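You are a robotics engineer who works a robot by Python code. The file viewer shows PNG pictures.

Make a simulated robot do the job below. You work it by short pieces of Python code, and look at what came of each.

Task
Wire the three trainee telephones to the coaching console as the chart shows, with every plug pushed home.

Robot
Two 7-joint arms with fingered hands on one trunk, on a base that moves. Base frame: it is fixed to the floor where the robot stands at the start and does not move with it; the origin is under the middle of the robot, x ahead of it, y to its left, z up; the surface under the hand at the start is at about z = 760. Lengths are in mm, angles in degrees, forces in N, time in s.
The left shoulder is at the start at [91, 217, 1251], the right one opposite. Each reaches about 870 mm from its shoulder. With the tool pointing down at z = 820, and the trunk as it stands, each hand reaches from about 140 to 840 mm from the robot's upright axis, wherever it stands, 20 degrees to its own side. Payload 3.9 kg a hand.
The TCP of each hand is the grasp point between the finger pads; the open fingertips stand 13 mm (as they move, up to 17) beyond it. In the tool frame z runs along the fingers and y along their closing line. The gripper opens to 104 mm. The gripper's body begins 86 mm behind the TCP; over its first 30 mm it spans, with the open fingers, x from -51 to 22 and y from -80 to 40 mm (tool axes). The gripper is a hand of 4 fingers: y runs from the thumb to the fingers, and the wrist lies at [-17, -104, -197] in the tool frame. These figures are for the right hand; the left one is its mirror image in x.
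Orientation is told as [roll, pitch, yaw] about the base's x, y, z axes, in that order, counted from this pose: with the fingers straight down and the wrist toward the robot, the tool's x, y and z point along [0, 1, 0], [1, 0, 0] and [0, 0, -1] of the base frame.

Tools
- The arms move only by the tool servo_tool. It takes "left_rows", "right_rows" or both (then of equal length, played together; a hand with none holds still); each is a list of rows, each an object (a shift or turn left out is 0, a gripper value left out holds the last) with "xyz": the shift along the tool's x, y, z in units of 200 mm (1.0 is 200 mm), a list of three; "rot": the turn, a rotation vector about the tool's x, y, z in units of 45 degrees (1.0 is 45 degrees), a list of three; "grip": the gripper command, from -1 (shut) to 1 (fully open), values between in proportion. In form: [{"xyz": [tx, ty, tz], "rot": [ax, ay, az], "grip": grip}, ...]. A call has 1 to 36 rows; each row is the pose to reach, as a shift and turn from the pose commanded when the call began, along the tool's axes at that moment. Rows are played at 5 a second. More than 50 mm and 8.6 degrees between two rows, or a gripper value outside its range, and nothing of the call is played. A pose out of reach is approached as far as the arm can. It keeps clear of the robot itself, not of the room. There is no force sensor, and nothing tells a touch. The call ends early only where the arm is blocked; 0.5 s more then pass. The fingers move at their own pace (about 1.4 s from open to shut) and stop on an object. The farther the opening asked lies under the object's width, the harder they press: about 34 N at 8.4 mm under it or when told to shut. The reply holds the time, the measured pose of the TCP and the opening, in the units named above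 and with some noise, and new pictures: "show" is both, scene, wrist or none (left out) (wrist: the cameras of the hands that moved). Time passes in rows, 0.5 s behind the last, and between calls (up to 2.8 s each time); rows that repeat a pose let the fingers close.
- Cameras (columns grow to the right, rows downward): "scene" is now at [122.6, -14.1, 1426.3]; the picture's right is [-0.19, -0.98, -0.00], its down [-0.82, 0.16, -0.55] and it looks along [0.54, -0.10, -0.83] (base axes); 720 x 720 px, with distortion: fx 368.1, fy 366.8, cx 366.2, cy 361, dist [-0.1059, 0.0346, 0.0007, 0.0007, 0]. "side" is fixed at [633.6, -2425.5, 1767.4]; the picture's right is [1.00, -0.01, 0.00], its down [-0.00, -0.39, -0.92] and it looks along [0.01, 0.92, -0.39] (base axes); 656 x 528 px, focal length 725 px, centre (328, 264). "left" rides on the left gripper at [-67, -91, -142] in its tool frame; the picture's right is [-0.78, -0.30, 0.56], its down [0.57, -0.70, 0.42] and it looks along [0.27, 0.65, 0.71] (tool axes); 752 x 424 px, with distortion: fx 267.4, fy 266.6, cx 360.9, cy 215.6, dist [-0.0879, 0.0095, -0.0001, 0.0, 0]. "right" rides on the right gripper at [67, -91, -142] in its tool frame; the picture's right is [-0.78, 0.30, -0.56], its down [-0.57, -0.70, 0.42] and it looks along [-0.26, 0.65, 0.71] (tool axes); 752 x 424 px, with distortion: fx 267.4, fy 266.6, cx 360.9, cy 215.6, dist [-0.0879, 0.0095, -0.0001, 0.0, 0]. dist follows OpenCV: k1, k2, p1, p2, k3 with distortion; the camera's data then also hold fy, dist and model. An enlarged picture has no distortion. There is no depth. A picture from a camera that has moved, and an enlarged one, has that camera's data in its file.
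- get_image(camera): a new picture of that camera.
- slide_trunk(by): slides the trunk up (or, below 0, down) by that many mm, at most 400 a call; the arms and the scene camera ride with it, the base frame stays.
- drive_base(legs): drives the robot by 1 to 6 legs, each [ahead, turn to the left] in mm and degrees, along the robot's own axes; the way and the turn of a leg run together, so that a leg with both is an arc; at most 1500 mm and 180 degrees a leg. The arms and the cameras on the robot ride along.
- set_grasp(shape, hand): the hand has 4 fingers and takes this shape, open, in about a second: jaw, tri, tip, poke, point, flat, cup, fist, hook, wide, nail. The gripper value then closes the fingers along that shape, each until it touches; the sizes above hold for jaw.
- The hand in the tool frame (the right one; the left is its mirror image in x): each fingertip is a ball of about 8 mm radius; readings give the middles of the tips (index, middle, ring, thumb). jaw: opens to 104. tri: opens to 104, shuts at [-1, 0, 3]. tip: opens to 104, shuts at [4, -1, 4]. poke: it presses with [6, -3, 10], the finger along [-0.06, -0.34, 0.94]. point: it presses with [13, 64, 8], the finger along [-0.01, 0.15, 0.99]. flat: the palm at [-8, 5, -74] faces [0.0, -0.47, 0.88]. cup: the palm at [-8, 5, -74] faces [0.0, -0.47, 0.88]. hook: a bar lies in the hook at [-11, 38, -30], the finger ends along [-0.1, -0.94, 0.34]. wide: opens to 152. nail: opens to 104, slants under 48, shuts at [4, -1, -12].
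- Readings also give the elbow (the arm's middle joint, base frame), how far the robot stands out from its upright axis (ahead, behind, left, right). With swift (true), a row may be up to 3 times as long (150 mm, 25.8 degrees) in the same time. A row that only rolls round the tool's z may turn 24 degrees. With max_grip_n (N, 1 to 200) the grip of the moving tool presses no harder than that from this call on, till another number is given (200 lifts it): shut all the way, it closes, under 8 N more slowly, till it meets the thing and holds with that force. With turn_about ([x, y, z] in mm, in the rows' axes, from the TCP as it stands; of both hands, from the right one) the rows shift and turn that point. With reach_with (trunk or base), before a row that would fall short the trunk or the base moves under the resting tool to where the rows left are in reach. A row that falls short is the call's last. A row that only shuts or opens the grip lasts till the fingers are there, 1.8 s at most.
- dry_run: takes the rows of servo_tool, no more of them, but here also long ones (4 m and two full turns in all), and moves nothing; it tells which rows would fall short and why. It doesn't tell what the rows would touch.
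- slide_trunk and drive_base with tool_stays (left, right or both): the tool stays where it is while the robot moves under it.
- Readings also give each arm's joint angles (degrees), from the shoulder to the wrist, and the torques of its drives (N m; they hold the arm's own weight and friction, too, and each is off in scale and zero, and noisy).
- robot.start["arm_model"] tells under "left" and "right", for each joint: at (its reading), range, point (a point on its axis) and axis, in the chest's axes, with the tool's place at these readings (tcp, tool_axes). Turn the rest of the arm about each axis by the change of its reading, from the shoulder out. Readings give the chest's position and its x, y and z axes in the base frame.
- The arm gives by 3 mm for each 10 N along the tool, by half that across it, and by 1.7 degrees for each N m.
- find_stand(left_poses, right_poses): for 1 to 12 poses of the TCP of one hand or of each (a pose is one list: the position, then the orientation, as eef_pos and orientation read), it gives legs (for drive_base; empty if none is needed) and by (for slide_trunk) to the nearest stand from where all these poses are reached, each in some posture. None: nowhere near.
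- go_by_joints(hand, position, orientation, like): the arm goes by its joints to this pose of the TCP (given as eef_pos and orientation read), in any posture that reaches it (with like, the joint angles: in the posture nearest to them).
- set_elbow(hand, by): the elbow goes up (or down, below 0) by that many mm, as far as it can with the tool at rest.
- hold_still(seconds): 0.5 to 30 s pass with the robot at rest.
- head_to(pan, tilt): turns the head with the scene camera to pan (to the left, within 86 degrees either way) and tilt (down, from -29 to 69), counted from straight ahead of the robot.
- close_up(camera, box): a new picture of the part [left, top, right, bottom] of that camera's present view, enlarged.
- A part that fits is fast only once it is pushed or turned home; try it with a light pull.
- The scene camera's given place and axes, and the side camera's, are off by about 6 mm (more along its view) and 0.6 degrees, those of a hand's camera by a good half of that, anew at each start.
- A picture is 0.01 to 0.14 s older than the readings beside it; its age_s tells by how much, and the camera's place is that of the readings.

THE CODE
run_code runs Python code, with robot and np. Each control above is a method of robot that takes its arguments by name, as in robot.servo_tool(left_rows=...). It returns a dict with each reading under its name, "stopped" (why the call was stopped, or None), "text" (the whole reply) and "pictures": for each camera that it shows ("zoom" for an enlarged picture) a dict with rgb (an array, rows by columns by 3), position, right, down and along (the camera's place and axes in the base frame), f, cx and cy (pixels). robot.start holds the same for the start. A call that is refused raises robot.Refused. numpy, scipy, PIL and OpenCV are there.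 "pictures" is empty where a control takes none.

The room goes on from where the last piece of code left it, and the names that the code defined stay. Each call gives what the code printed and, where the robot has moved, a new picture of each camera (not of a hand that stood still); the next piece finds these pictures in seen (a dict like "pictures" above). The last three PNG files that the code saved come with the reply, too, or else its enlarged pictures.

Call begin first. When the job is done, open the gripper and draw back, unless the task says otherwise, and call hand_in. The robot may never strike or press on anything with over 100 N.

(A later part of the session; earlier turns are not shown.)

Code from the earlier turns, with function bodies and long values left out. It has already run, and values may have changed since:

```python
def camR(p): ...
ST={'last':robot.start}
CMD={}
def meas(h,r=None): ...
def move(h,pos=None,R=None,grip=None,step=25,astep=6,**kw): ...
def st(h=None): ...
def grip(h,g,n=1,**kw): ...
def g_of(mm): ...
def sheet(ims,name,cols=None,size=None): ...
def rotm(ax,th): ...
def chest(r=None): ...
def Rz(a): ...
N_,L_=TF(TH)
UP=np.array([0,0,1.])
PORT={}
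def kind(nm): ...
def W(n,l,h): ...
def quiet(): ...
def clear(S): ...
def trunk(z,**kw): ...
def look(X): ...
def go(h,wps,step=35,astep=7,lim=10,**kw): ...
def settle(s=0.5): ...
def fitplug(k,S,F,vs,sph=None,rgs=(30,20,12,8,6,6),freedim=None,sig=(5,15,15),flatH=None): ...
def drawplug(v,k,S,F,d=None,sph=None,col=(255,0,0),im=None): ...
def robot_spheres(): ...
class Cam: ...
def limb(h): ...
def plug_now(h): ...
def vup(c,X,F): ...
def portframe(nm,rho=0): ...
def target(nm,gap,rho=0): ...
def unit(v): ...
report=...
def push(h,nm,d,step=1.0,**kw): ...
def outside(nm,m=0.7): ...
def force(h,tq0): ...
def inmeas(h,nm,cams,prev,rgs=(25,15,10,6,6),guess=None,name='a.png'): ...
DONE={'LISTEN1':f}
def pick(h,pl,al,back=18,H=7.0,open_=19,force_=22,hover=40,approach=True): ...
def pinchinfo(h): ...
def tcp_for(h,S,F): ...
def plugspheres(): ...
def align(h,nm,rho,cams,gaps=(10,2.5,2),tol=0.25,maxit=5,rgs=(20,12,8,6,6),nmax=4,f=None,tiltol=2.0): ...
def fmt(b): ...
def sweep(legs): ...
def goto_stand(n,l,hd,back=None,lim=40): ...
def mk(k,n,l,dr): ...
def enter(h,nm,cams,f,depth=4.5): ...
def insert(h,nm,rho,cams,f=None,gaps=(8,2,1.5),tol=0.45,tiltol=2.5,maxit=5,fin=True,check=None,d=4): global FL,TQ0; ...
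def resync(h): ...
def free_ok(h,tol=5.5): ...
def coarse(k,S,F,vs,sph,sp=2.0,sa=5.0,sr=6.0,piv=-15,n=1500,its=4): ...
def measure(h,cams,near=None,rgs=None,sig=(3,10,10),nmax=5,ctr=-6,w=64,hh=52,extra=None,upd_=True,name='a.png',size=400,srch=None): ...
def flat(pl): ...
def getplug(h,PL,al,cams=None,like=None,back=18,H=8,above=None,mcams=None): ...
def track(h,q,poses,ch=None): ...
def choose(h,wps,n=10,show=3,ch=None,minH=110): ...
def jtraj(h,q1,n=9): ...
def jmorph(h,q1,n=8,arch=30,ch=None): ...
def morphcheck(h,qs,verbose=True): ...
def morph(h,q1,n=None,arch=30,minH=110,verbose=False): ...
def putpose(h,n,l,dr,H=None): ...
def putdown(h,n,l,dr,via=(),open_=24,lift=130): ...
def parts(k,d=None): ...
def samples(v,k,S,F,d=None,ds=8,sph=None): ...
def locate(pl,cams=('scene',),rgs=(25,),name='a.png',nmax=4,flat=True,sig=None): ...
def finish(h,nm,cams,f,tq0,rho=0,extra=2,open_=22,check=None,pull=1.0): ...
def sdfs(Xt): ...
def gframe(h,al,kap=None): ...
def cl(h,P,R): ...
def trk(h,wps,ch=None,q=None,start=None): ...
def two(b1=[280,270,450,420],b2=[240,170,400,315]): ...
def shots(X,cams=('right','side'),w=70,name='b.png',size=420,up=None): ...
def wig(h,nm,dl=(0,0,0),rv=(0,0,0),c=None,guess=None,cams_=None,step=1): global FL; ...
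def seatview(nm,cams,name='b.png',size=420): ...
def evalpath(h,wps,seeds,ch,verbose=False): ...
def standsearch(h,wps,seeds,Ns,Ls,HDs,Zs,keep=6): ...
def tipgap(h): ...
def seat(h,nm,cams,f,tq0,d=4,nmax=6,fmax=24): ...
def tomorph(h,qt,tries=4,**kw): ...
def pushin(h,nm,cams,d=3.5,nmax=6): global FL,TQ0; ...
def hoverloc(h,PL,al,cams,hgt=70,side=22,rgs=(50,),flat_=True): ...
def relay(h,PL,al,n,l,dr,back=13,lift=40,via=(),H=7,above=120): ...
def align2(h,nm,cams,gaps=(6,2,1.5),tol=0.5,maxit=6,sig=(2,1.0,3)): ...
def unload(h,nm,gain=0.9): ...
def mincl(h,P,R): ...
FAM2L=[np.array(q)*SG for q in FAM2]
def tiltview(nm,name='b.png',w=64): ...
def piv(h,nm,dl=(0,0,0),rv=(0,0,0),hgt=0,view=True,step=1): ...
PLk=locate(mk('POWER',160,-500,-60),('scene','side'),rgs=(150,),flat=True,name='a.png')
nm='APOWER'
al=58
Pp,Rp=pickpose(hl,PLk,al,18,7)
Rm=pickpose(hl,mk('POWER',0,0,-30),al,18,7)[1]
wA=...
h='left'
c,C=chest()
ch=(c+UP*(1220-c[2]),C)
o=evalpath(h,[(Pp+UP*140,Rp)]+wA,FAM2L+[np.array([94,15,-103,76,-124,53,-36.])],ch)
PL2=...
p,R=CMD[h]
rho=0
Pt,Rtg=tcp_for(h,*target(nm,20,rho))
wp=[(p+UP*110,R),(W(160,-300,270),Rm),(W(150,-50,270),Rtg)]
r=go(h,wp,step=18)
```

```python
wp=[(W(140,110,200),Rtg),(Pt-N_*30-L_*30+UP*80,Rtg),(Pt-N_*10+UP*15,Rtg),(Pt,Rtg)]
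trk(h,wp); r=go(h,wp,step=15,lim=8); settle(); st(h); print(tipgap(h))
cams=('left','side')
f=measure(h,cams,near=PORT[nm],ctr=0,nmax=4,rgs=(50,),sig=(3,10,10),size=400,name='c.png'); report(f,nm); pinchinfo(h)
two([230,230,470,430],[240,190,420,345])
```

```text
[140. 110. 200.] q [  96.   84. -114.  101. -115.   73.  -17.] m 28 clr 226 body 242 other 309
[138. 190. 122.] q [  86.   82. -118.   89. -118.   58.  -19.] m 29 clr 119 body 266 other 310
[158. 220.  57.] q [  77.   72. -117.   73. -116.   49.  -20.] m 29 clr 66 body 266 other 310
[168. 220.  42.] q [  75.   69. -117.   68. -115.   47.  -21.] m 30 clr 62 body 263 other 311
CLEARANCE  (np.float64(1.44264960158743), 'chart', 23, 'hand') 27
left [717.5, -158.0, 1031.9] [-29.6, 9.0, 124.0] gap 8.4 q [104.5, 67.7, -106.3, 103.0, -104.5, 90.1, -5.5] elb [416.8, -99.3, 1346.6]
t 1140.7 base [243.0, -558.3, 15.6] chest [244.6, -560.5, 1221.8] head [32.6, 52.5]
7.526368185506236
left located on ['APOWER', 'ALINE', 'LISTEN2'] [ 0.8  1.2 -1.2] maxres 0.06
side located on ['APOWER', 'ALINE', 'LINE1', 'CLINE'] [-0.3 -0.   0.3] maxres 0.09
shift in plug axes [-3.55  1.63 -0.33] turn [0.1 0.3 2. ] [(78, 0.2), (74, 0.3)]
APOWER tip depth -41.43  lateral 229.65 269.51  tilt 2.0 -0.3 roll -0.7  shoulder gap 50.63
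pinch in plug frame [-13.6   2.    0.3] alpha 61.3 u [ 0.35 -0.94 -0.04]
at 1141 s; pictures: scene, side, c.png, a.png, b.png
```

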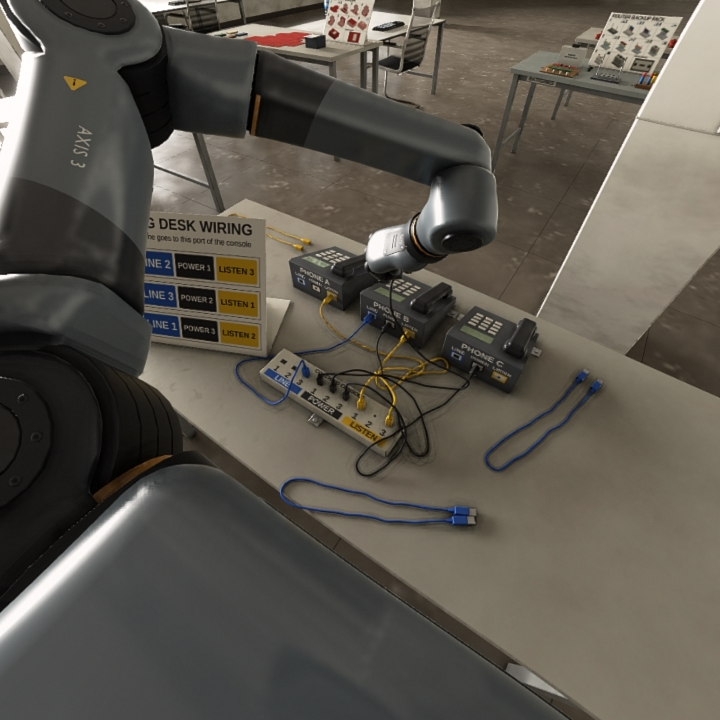

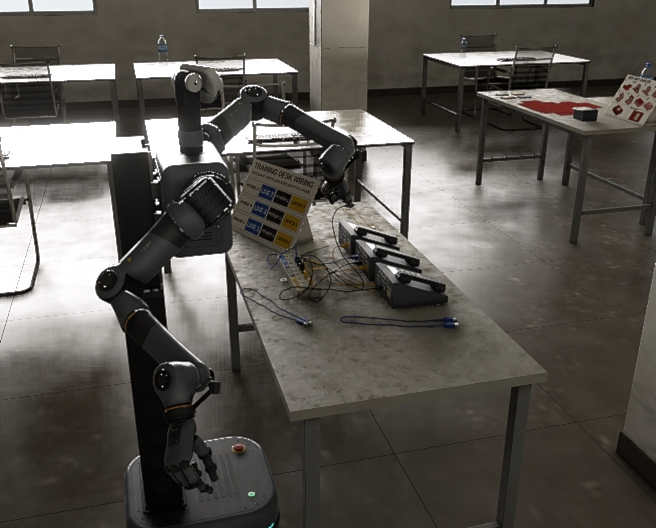

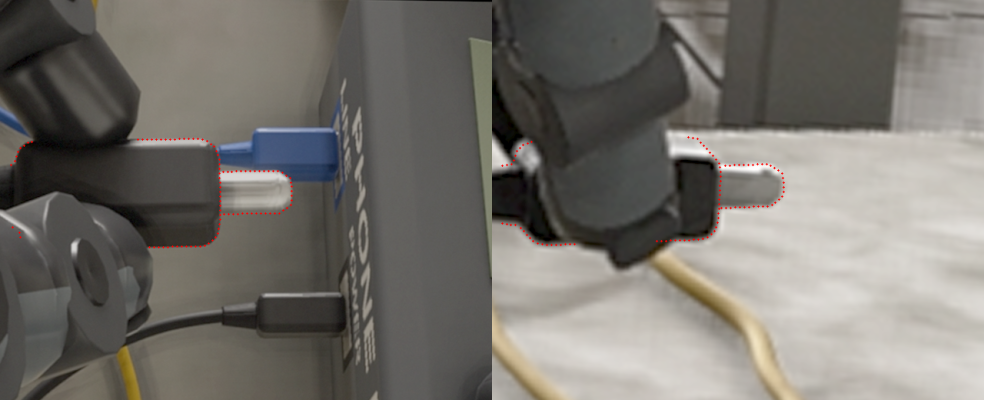

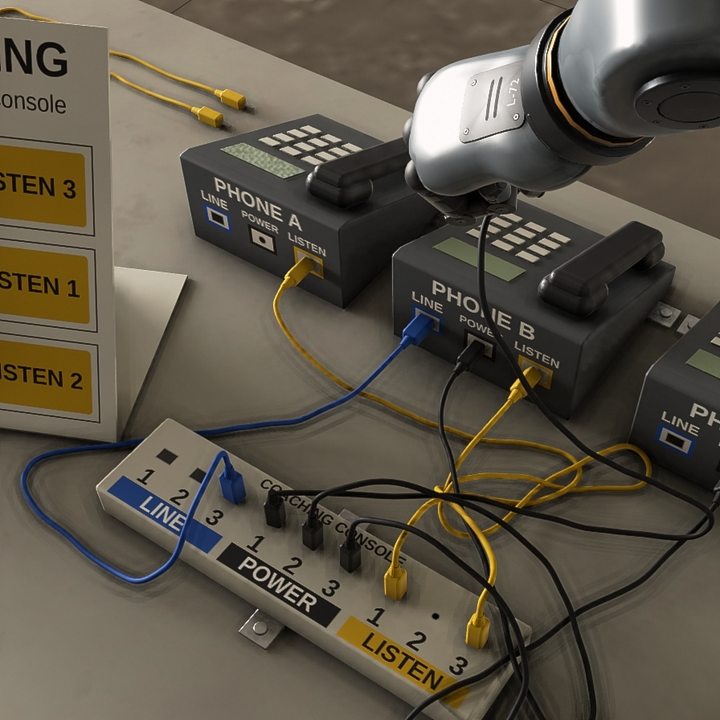

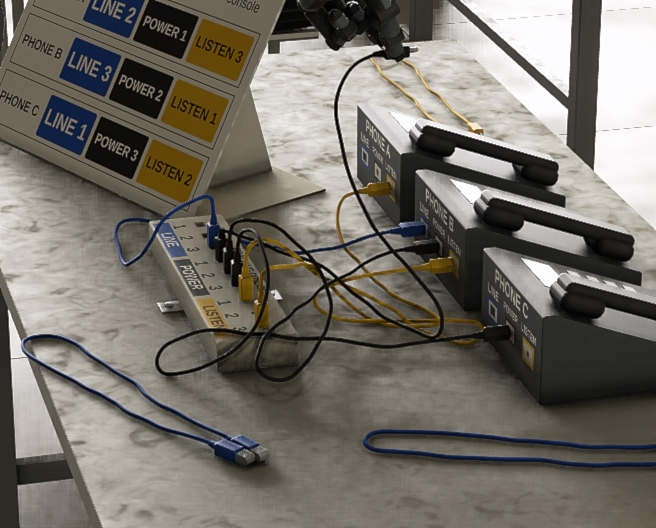

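```python
resync(h); Pt,Rtg=tcp_for(h,*target(nm,12,rho))
for dH in (0,15,30,50,80,120):
    print(dH,[ (dL,dN,mincl(h,Pt+UP*dH+L_*dL+N_*dN,Rtg)) for dL in (0,-20,-50) for dN in (0,-15)])
quiet()
```

```text
0 [(0, 0, ' 19pl'), (0, -15, ' 16ch'), (-20, 0, '  9pl'), (-20, -15, ' 17pl'), (-50, 0, ' 18pl'), (-50, -15, ' 24pl')]
15 [(0, 0, ' 24ch'), (0, -15, ' 11ch'), (-20, 0, ' 24pl'), (-20, -15, ' 20ch'), (-50, 0, ' 26pl'), (-50, -15, ' 33pl')]
30 [(0, 0, ' 18ch'), (0, -15, '  5ch'), (-20, 0, ' 28ch'), (-20, -15, ' 18ch'), (-50, 0, ' 32A '), (-50, -15, ' 43ch')]
50 [(0, 0, ' 11ch'), (0, -15, ' -0ch'), (-20, 0, ' 25ch'), (-20, -15, ' 17ch'), (-50, 0, ' 36A '), (-50, -15, ' 41ch')]
80 [(0, 0, '  5ch'), (0, -15, ' -1ch'), (-20, 0, ' 22ch'), (-20, -15, ' 14ch'), (-50, 0, ' 45A '), (-50, -15, ' 40ch')]
120 [(0, 0, '  2ch'), (0, -15, ' -5ch'), (-20, 0, ' 19ch'), (-20, -15, ' 12ch'), (-50, 0, ' 46ch'), (-50, -15, ' 40ch')]
at 1141 s; pictures: n.png
```

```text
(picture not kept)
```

```python
wp=[(W(150,100,210),Rtg),(Pt+UP*80-L_*60,Rtg),(Pt+UP*35-L_*28,Rtg),(Pt+UP*16-L_*10,Rtg),(Pt,Rtg)]
trk(h,wp); r=go(h,wp,step=12,lim=12); settle(); st(h); print(tipgap(h))
if r is not None:
    f=measure(h,cams,near=PORT[nm],ctr=0,nmax=4,rgs=(50,),sig=(3,10,10),size=400,name='c.png'); report(f,nm); pinchinfo(h)
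two([230,230,470,430],[240,170,420,325])
```

```text
[150. 100. 210.] q [  97.   82. -113.   98. -112.   75.  -20.] m 27 clr 238 body 241 other 309
[177. 159. 122.] q [  86.   74. -115.   81. -113.   61.  -22.] m 32 clr 142 body 261 other 310
[177. 191.  77.] q [  79.   71. -115.   73. -113.   54.  -23.] m 32 clr 97 body 262 other 310
[177. 209.  58.] q [  76.   69. -115.   68. -112.   51.  -25.] m 32 clr 75 body 262 other 311
[177. 219.  42.] q [  74.   67. -115.   65. -112.   48.  -26.] m 32 clr 61 body 261 other 311
left [676.6, 110.8, 804.3] [-27.7, 8.5, 123.8] gap 8.3 q [73.6, 67.4, -114.8, 64.7, -112.1, 48.7, -25.6] elb [400.8, -62.4, 1228.9]
t 1149.5 base [243.0, -558.3, 15.6] chest [244.6, -560.5, 1222.0] head [32.6, 52.5]
6.91135089862664
left located on ['APOWER', 'ALINE'] [ 0.6  1.2 -0.5] maxres 0.06
side located on ['APOWER', 'ALINE', 'LINE1', 'CLINE'] [-0.3 -0.   0.3] maxres 0.09
shift in plug axes [-0.64  2.02 -0.22] turn [-1.3  2.9  6. ] [(73, 0.3), (85, 0.3)]
APOWER tip depth -12.70  lateral 2.98 -0.72  tilt 6.0 -3.0 roll -1.9  shoulder gap 21.84
pinch in plug frame [-15.9   2.6   0.9] alpha 67.3 u [ 0.29 -0.96 -0.04]
at 1150 s; pictures: scene, left, side, c.png, a.png, b.png
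```

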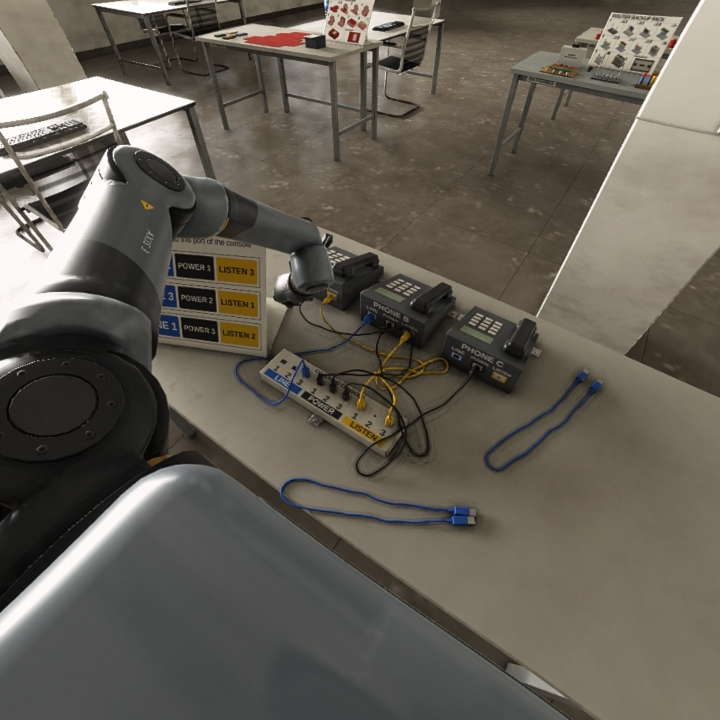

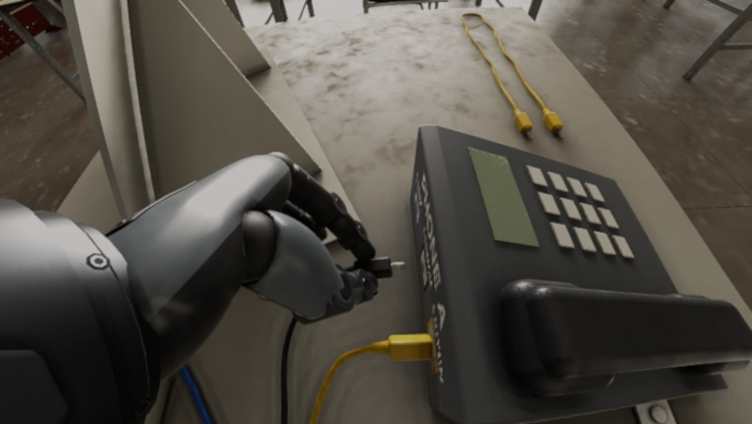

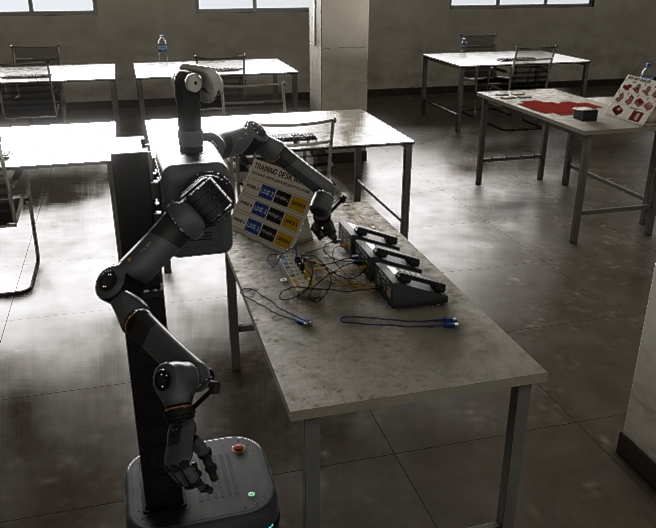

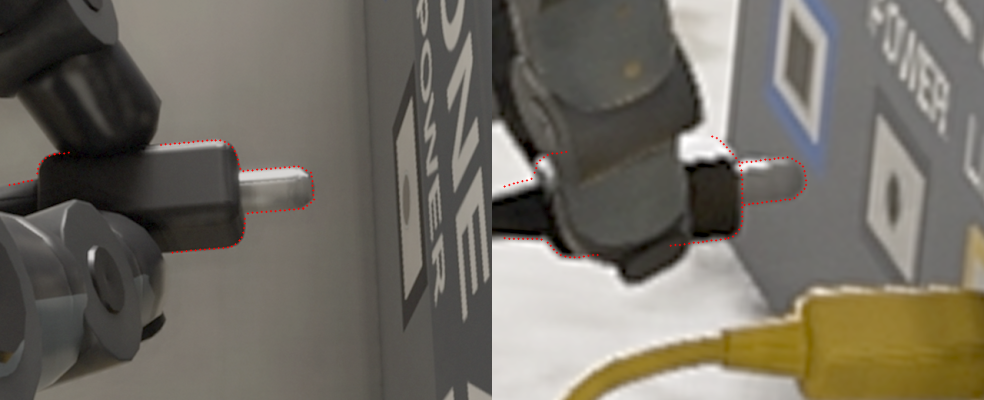

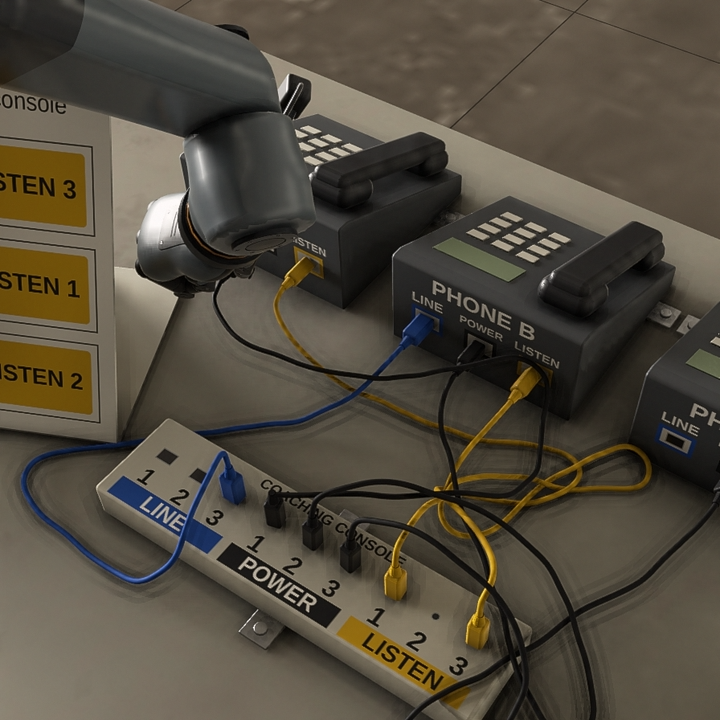

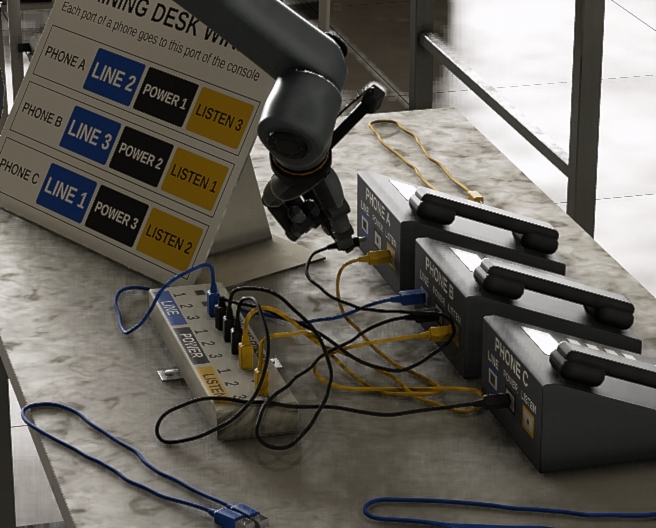

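```python
resync(h); P1,R1_=tcp_for(h,*target(nm,-9,rho)); print(cl(h,P1,R1_),cl(h,*tcp_for(h,*target(nm,10,rho)))); trk(h,[tcp_for(h,*target(nm,10,rho)),(P1+N_*8,R1_)])
FL=align(h,nm,rho,cams,gaps=(9,3,1.5),tol=0.55,maxit=6); ia=list(FL['ims'])
ok=np.hypot(*FL['e'][1:])<0.9 and pushin(h,nm,cams,nmax=4); print(ok,cl(h,*meas(h))); sheet(ia+FL['ims'],'b.png',size=260)
```

```text
{'table': 44, 'chart': 50, 'A': 10, 'plugs': 16} {'table': 44, 'chart': 33, 'A': 29, 'plugs': 19}
[179. 220.  44.] q [  73.   66. -114.   60. -106.   50.  -38.] m 33 clr 53 body 260 other 311
[206. 220.  44.] q [  72.   61. -112.   51. -102.   51.  -43.] m 35 clr 57 body 254 other 311
[1, 4] [-0.19  0.5  -0.7 ] turn [0.1 0.3 2.7] [(65, 0.4), (67, 0.3)] | APOWER tip depth -9.20  lateral 0.90 -0.79  tilt 2.7 -0.4 roll -2.2  shoulder gap 18.39
[0, 4] [1.69 0.04 0.35] turn [-0.1  0.5  0.9] [(70, 0.3), (61, 0.2)] | APOWER tip depth -1.31  lateral 0.20 0.26  tilt 0.9 -0.5 roll -2.4  shoulder gap 10.51
[0, 4] [0.29 0.63 0.27] turn [-0.5 -0.4  2.4] [(69, 0.4), (58, 0.2)] | APOWER tip depth -1.23  lateral 1.03 0.28  tilt 3.3 -0.3 roll -2.9  shoulder gap 10.41
[0, 4] [-0.9  -0.06 -1.26] turn [-0.2 -0.1  1.7] [(64, 0.2), (62, 0.2)] | APOWER tip depth -2.40  lateral 0.15 -1.26  tilt 1.7 -0.0 roll -3.1  shoulder gap 11.60
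[0, 4] [-0.74  0.3  -0.87] turn [10.9  3.  -3.2] [(65, 0.5), (58, 0.4)] | APOWER tip depth -2.26  lateral -0.27 -1.38  tilt -1.4 -3.1 roll 7.6  shoulder gap 11.44
[0, 4] [1.13 1.05 0.34] turn [1.9 1.  4.7] [(71, 0.4), (76, 0.5)] | APOWER tip depth -0.40  lateral 1.78 0.42  tilt 4.8 -0.3 roll 9.0  shoulder gap 9.57
False {'table': 44, 'chart': 42, 'A': 21, 'plugs': 16}
at 1174 s; pictures: scene, left, side, a.png, b.png
```

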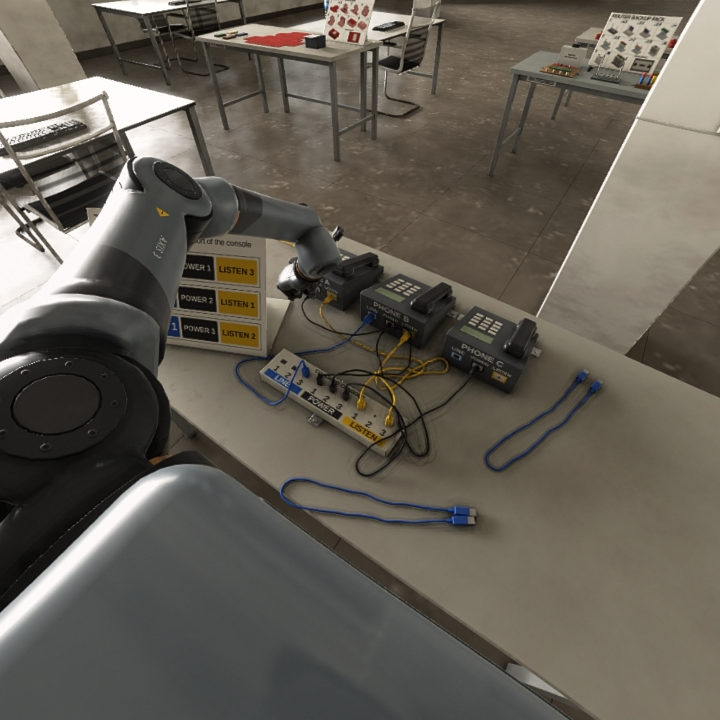

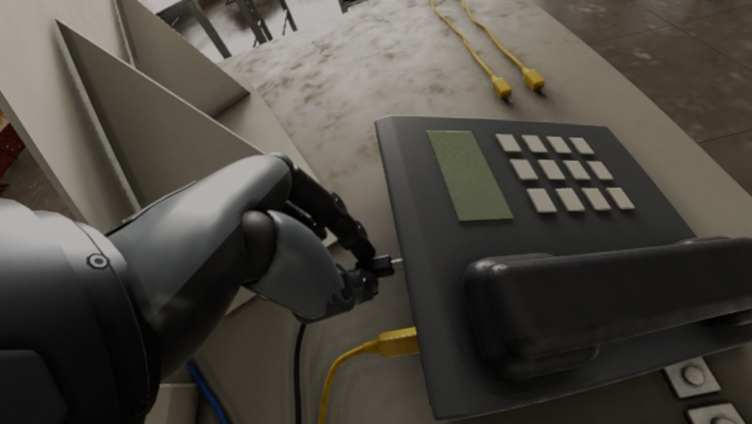

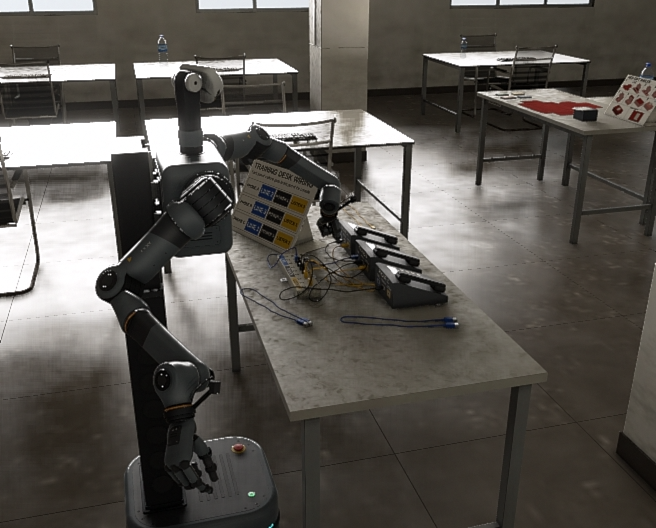

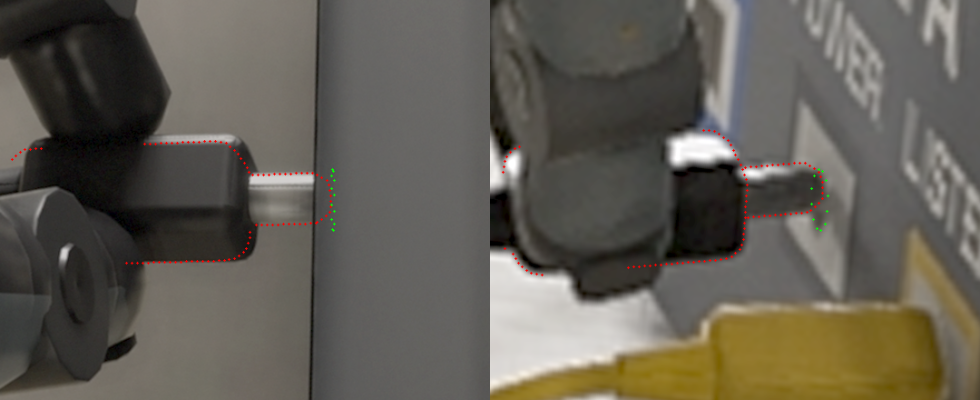

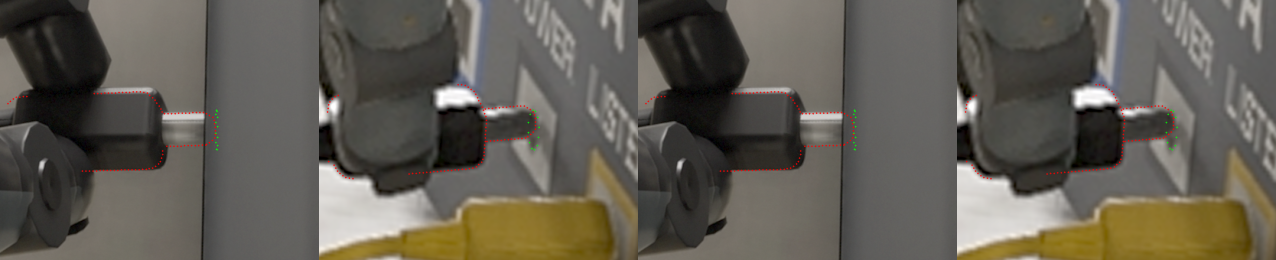

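```python
p,R=CMD[h]; move(h,p-N_*8,R,step=3); grip(h,-1,2,max_grip_n=30); settle(); print(ST['last'][h+'_fingertips'][::3],tipgap(h)); st(h)
f=measure(h,cams,near=PORT[nm],ctr=0,nmax=4,rgs=(25,),sig=(3,10,10),size=400,name='c.png'); report(f,nm); pinchinfo(h)
```

```text
[[-7.9, 9.8, 3.9], [0.8, -11.1, 1.6]] 6.7549994506701765
left [679.8, 111.1, 802.9] [-17.1, 6.2, 118.6] gap 9.1 q [72.4, 65.4, -112.3, 57.3, -102.7, 51.9, -47.7] elb [407.0, -69.9, 1221.2]
t 1177.1 base [243.0, -558.3, 15.6] chest [244.5, -560.4, 1222.0] head [32.6, 52.5]
left located on [] [0. 0. 0.] maxres 0
side located on ['APOWER', 'ALINE', 'LINE1', 'CLINE'] [-0.3  0.   0.3] maxres 0.09
shift in plug axes [-0.93  1.57  2.24] turn [-0.2 -3.8  1.5] [(72, 0.5), (81, 0.2)]
APOWER tip depth -9.45  lateral 3.04 3.52  tilt 5.7 3.7 roll 8.8  shoulder gap 18.59
pinch in plug frame [-16.    3.1  -1.1] alpha 77.5 u [ 0.34 -0.93  0.17]
at 1177 s; pictures: scene, left, side, c.png
```

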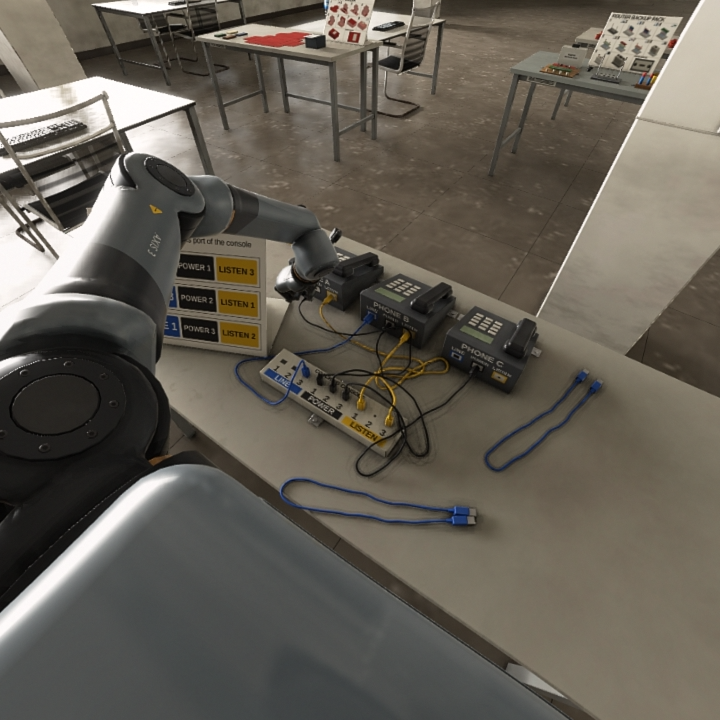

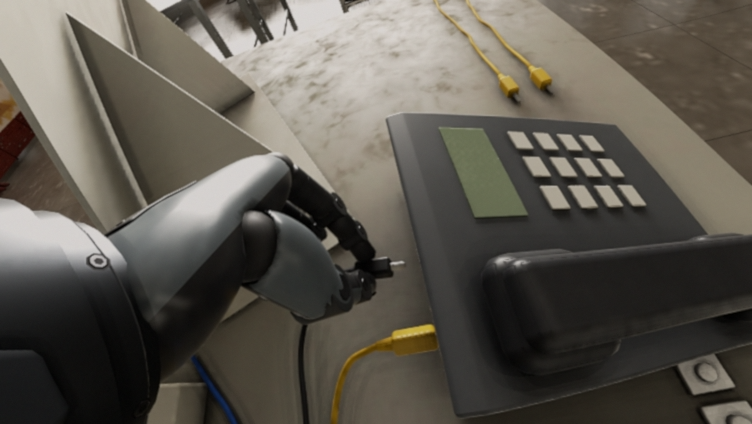

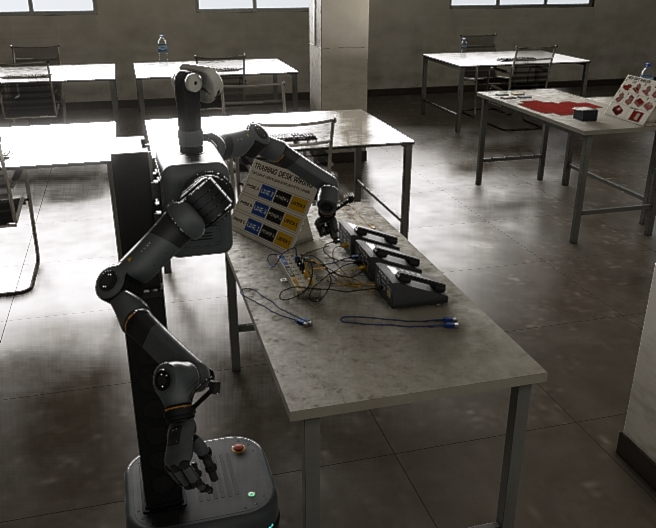

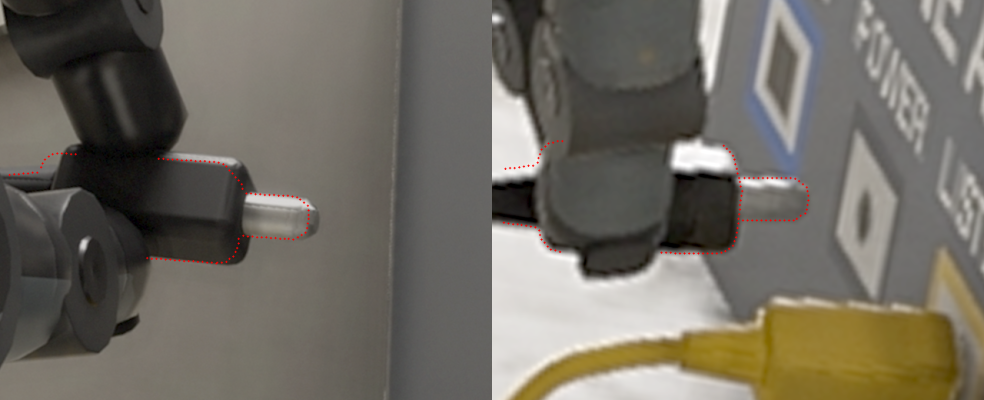

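```python
if 'caminit0' not in globals(): caminit0=Cam.__init__
REF={'on':None}
def caminit2(s,cam,near=None,nmax=7,verbose=True,dbg=None):
    caminit0(s,cam,near,nmax,verbose,dbg)
    rf=REF['on']
    if s.n==0 and rf and cam in ('left','right') and nmax>0:
        S0,F0_=DONE[rf]['S'],DONE[rf]['F']; k=kind(rf); X=S0-F0_[:,0]*16; v=s.view(X,vup(s,X,F0_),56,40); sph=robot_spheres()
        m0=outside(rf); v['_mask']=m0
        S1,_,_=coarse(k,S0,F0_,[v],sph,2.5,0.2,0.2); f=fitplug(k,S1,F0_,[v],sph,rgs=(10,8,6,5),sig=(2,0.3,0.5))
        d=f['S']-S0; u=unit(X-v['position']); d=d-u*(d@u); s.x[:3]=camR(s.base).T@(-d); REF['im']=drawplug(v,k,f['S'],f['F'],sph=sph)
        print('  ref',rf,'cam corr (N,L,H)',(np.stack([N_,L_,UP])@(-d)).round(2),f['rms'])
Cam.__init__=caminit2
REF['on']='ALISTEN'
f=measure(h,cams,near=PORT[nm],ctr=0,nmax=4,rgs=(25,),sig=(3,10,15),size=400,name=None); report(f,nm); pinchinfo(h); sheet(f['ims']+[REF['im']],'c.png',size=360)
```

```text
left located on [] [0. 0. 0.] maxres 0
  ref ALISTEN cam corr (N,L,H) [-1.6  -0.77  0.08] [(85, 0.3)]
side located on ['APOWER', 'ALINE', 'LINE1', 'CLINE'] [-0.3  0.   0.3] maxres 0.09
shift in plug axes [-0.16  0.6   0.95] turn [-0.4 -0.2  0.2] [(77, 0.6), (81, 0.4)]
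APOWER tip depth -9.73  lateral 3.49 4.59  tilt 5.9 4.0 roll 8.4  shoulder gap 18.86
pinch in plug frame [-15.8   2.6  -2. ] alpha 77.7 u [ 0.34 -0.93  0.16]
at 1177 s; pictures: c.png
```

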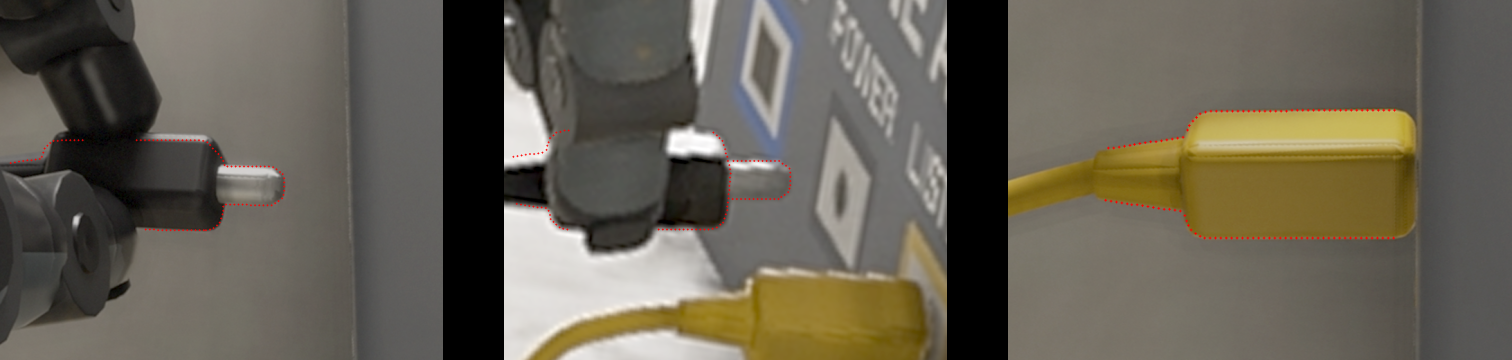

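```python
S,F=plug_now(h); tip=S+F[:,0]*9.2; p,R=CMD[h]; Q=Rz(4.0)@rotm(L_,np.radians(1.5)); move(h,tip+Q@(p-tip)+(PORT[nm]-N_*9-tip),Q@R,step=3,astep=2); settle()
f=measure(h,cams,near=PORT[nm],ctr=0,nmax=4,rgs=(25,),sig=(3,10,15),size=400,name=None); report(f,nm); pinchinfo(h)
FL=align2(h,nm,cams,gaps=(4,2,2),tol=0.55); print(cl(h,*meas(h)))
```

```text
left located on [] [0. 0. 0.] maxres 0
  ref ALISTEN cam corr (N,L,H) [ 0.11 -0.98 -0.08] [(91, 0.3)]
side located on ['APOWER', 'ALINE', 'LINE1', 'CLINE'] [-0.3  0.1  0.3] maxres 0.09
shift in plug axes [ 0.86 -0.09 -0.75] turn [0.1 0.2 1.9] [(75, 0.2), (87, 0.5)]
APOWER tip depth -8.17  lateral 0.40 -0.73  tilt 6.3 0.1 roll 8.8  shoulder gap 17.31
pinch in plug frame [-16.6   3.3  -1.3] alpha 79.7 u [ 0.34 -0.93  0.16]
  ref ALISTEN cam corr (N,L,H) [ 0.03 -1.13 -0.08] [(90, 0.4)]
[0, 4] [(63, 0.3), (63, 0.4)] APOWER tip depth -3.70  lateral -0.23 -0.96  tilt 6.3 -0.2 roll 8.0  shoulder gap 12.85
  ref ALISTEN cam corr (N,L,H) [-0.17 -1.01 -0.05] [(89, 0.4)]
[0, 4] [(64, 0.2), (75, 0.2)] APOWER tip depth -2.47  lateral 0.21 0.21  tilt 6.5 -0.5 roll 7.4  shoulder gap 11.61
  ref ALISTEN cam corr (N,L,H) [ 0.08 -0.9  -0.08] [(90, 0.5)]
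[0, 4] [(70, 0.1), (68, 0.3)] APOWER tip depth -1.66  lateral 0.33 0.07  tilt 6.5 -0.7 roll 8.2  shoulder gap 10.80
{'table': 41, 'chart': 45, 'A': 20, 'plugs': 15}
at 1184 s; pictures: scene, left, side, a.png
```

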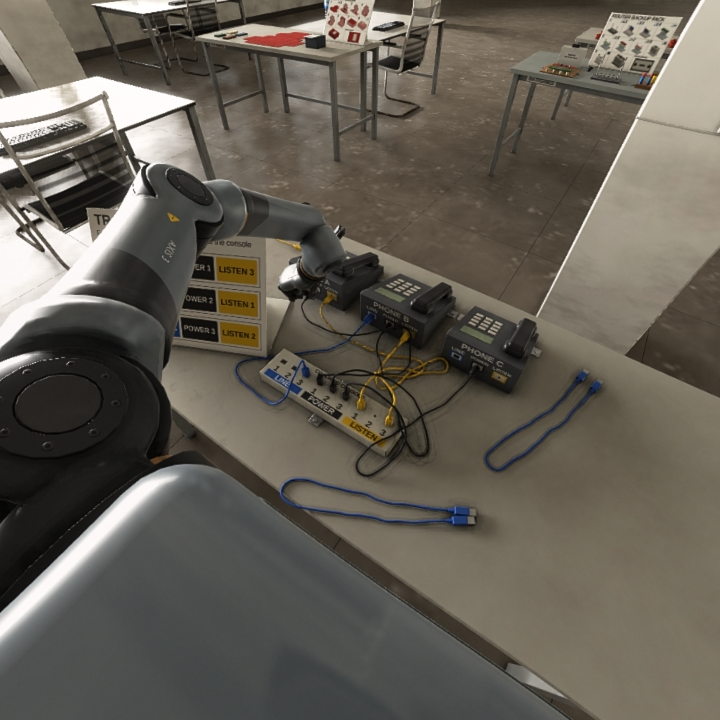

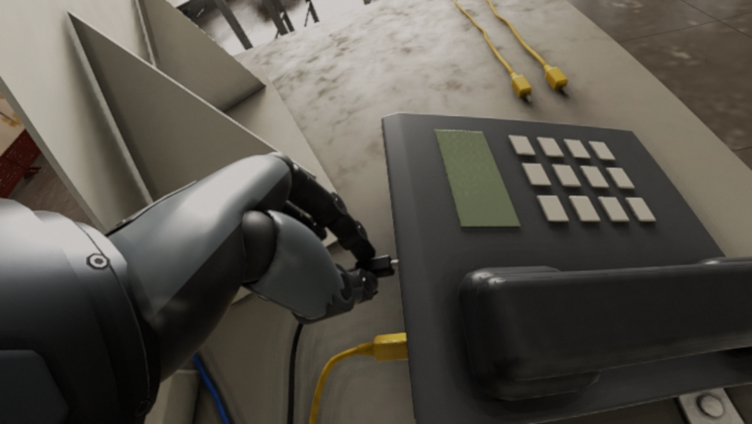

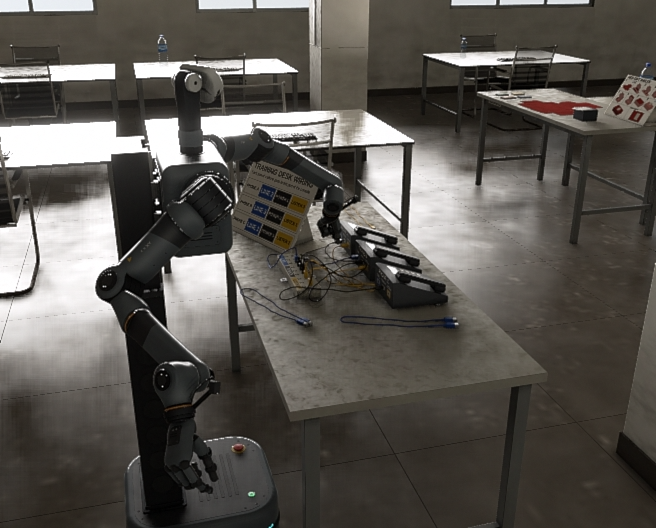

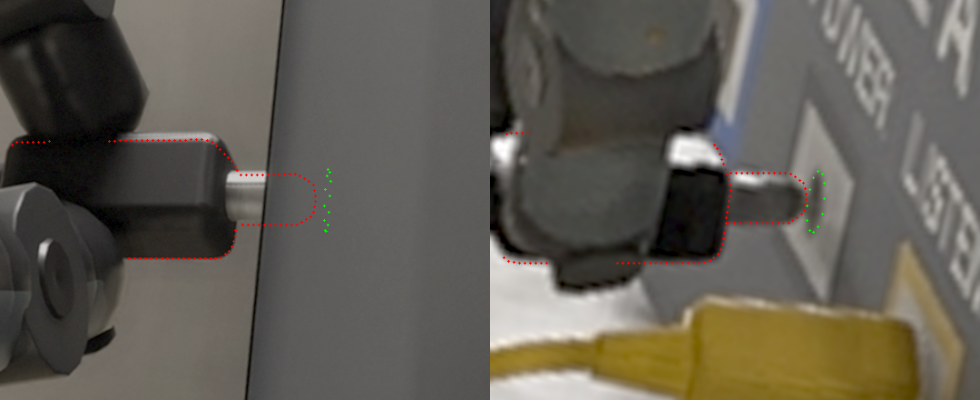

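```python
import inspect
quiet()
```

```text
at 1184 s; pictures: n.png
```

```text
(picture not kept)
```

```python
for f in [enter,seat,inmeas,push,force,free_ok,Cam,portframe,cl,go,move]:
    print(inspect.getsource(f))
print(h,nm,cams,REF)
tiltview(nm)
```

```text
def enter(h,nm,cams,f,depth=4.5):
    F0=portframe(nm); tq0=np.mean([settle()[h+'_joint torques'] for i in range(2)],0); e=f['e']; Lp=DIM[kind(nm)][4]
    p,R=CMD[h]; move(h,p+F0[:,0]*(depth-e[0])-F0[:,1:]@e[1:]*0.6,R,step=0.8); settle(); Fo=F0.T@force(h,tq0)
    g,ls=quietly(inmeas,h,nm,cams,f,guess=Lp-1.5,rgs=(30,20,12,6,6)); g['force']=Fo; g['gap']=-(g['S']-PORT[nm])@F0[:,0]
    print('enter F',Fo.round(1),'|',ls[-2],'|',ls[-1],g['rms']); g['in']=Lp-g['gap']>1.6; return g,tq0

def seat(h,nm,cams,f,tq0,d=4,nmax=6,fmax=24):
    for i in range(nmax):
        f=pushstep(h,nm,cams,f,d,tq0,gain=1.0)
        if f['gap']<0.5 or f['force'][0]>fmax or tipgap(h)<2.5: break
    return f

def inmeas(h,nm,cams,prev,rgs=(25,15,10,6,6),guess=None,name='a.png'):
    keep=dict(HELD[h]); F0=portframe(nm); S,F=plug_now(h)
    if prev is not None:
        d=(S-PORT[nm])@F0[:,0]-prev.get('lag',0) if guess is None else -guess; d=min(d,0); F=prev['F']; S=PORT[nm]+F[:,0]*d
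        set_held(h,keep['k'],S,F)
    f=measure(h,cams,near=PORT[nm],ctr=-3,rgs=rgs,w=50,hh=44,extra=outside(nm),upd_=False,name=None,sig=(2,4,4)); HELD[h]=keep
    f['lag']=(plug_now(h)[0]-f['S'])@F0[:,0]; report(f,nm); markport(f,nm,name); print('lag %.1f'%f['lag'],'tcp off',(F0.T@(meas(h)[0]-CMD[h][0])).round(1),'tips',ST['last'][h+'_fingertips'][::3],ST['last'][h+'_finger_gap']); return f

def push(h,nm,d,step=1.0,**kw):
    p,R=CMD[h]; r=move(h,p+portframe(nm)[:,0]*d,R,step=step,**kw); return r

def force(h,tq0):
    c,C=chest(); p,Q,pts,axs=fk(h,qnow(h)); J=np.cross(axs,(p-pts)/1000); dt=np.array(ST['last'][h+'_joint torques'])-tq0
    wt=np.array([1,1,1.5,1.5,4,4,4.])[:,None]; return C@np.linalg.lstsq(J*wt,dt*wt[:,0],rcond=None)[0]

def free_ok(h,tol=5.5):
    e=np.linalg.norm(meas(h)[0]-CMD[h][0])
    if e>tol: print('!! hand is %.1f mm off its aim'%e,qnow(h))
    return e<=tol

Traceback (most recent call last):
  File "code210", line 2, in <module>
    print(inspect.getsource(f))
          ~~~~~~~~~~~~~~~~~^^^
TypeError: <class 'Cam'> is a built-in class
at 1184 s; pictures: none, as the robot has not moved
```

```python
print(h,nm,cams,REF)
tiltview(nm)
```

```text
left APOWER ('left', 'side') {'on': 'ALISTEN', 'im': array([[[130, 124, 112],
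        [130, 125, 113],
        [131, 124, 113],
        ...,
        [ 88,  87,  86],
        [ 88,  87,  86],
        [ 88,  87,  86]],

       [[129, 122, 110],
        [129, 122, 111],
        [130, 123, 112],
        ...,
        [ 88,  87,  85],
        [ 88,  87,  86],
        [ 90,  88,  86]],

       [[130, 123, 112],
        [130, 123, 112],
        [129, 123, 112],
        ...,
        [ 87,  87,  85],
        [ 88,  87,  85],
        [ 90,  88,  86]],

       ...,

       [[130, 124, 112],
        [130, 123, 112],
        [130, 124, 112],
        ...,
        [ 85,  82,  80],
        [ 83,  82,  78],
        [ 82,  81,  77]],

       [[130, 122, 111],
        [130, 124, 111],
        [130, 124, 111],
        ...,
        [ 83,  83,  80],
        [ 82,  82,  78],
        [ 83,  82,  80]],

       [[130, 122, 111],
        [129, 122, 111],
        [129, 122, 110],
        ...,
        [ 83,  83,  80],
        [ 83,  82,  80],
        [ 83,  81,  78]]], shape=(400, 560, 3), dtype=uint8)}
  ref ALISTEN cam corr (N,L,H) [ 0.07 -0.9  -0.08] [(90, 0.4)]
at 1184 s; pictures: b.png
```

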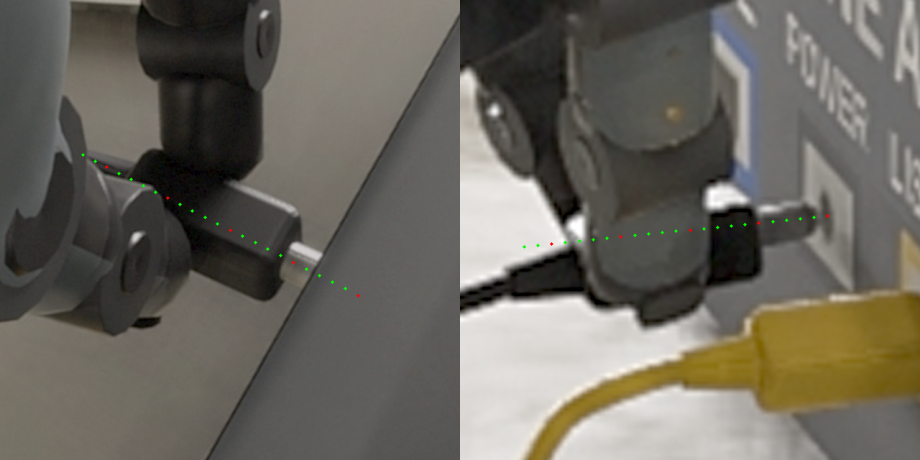

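```python
FL,TQ0=enter(h,nm,cams,FL); print(FL['in']); tiltview(nm)
```

```text
enter F [ 1.5 -0.8  2.2] | APOWER tip depth 1.41  lateral 0.19 0.39  tilt 7.0 5.8 roll 5.7  shoulder gap 7.67 | lag 3.0 tcp off [-1.9 -1.7 -1.4] tips [[-7.9, 9.8, 3.9], [1.2, -7.7, 0.5]] 6.7 [(61, 0.2), (62, 0.4)]
False
  ref ALISTEN cam corr (N,L,H) [-1.61 -0.75  0.32] [(85, 0.5)]
at 1188 s; pictures: scene, left, side, a.png, b.png
```

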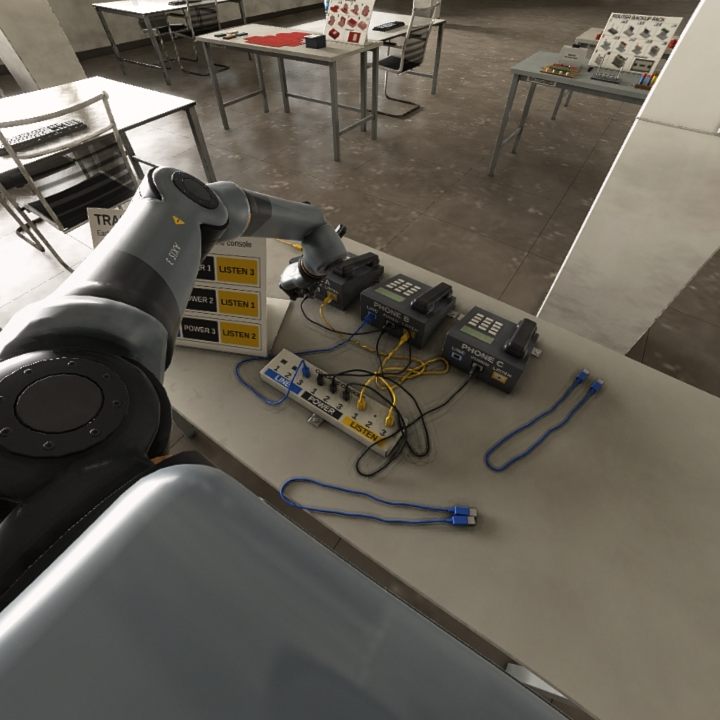

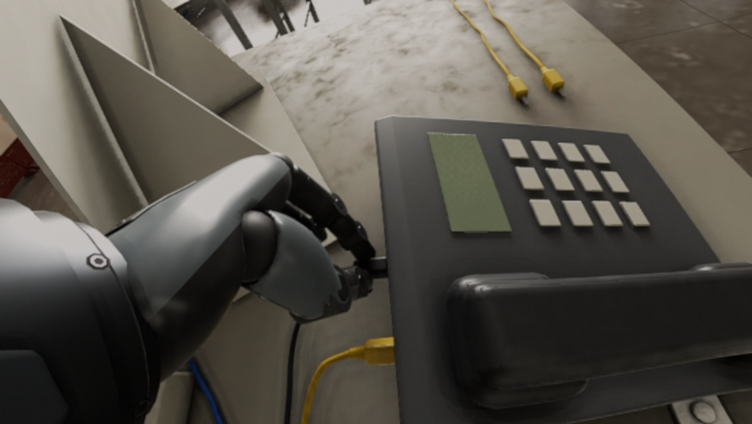

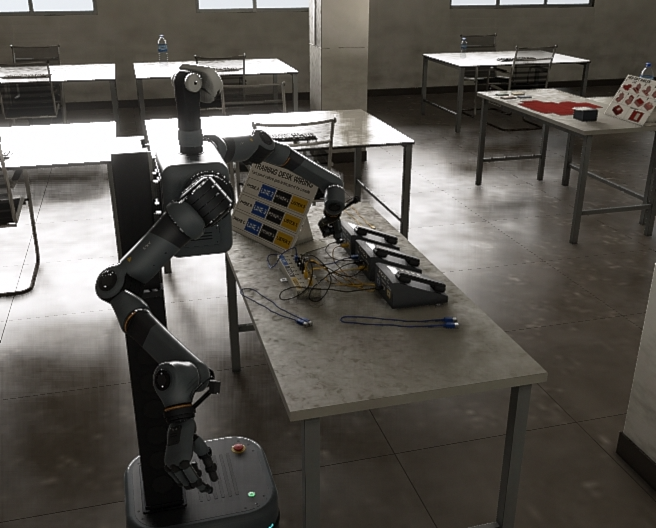

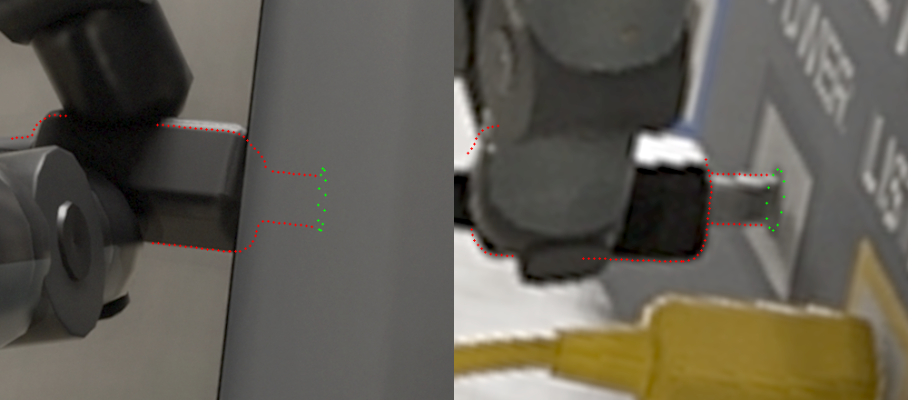

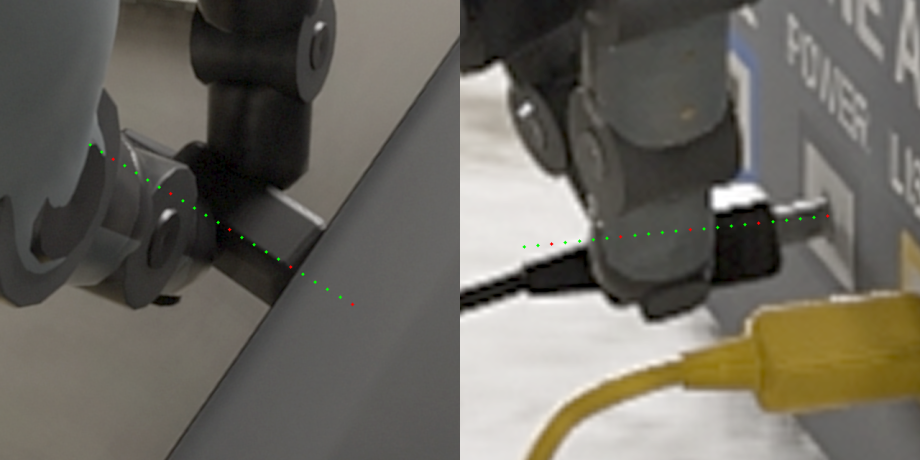

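```python
g=wig(h,nm,dl=(1.5,-1.8,1.8),guess=6.5); tiltview(nm)
```

```text
F [3.5 0.4 3.7] | APOWER tip depth 1.48  lateral 0.61 0.46  tilt 5.9 5.3 roll 5.4  shoulder gap 7.63 | lag 4.5 tcp off [-3.4 -1.9 -1.5] tips [[-7.9, 9.8, 3.9], [1.2, -7.7, 0.5]] 6.3 [(54, 0.1), (62, 0.3)] {'table': 42, 'chart': 49, 'A': 15, 'plugs': 14}
  ref ALISTEN cam corr (N,L,H) [-0.18 -0.88 -0.02] [(88, 0.4)]
at 1189 s; pictures: scene, side, a.png, b.png
```

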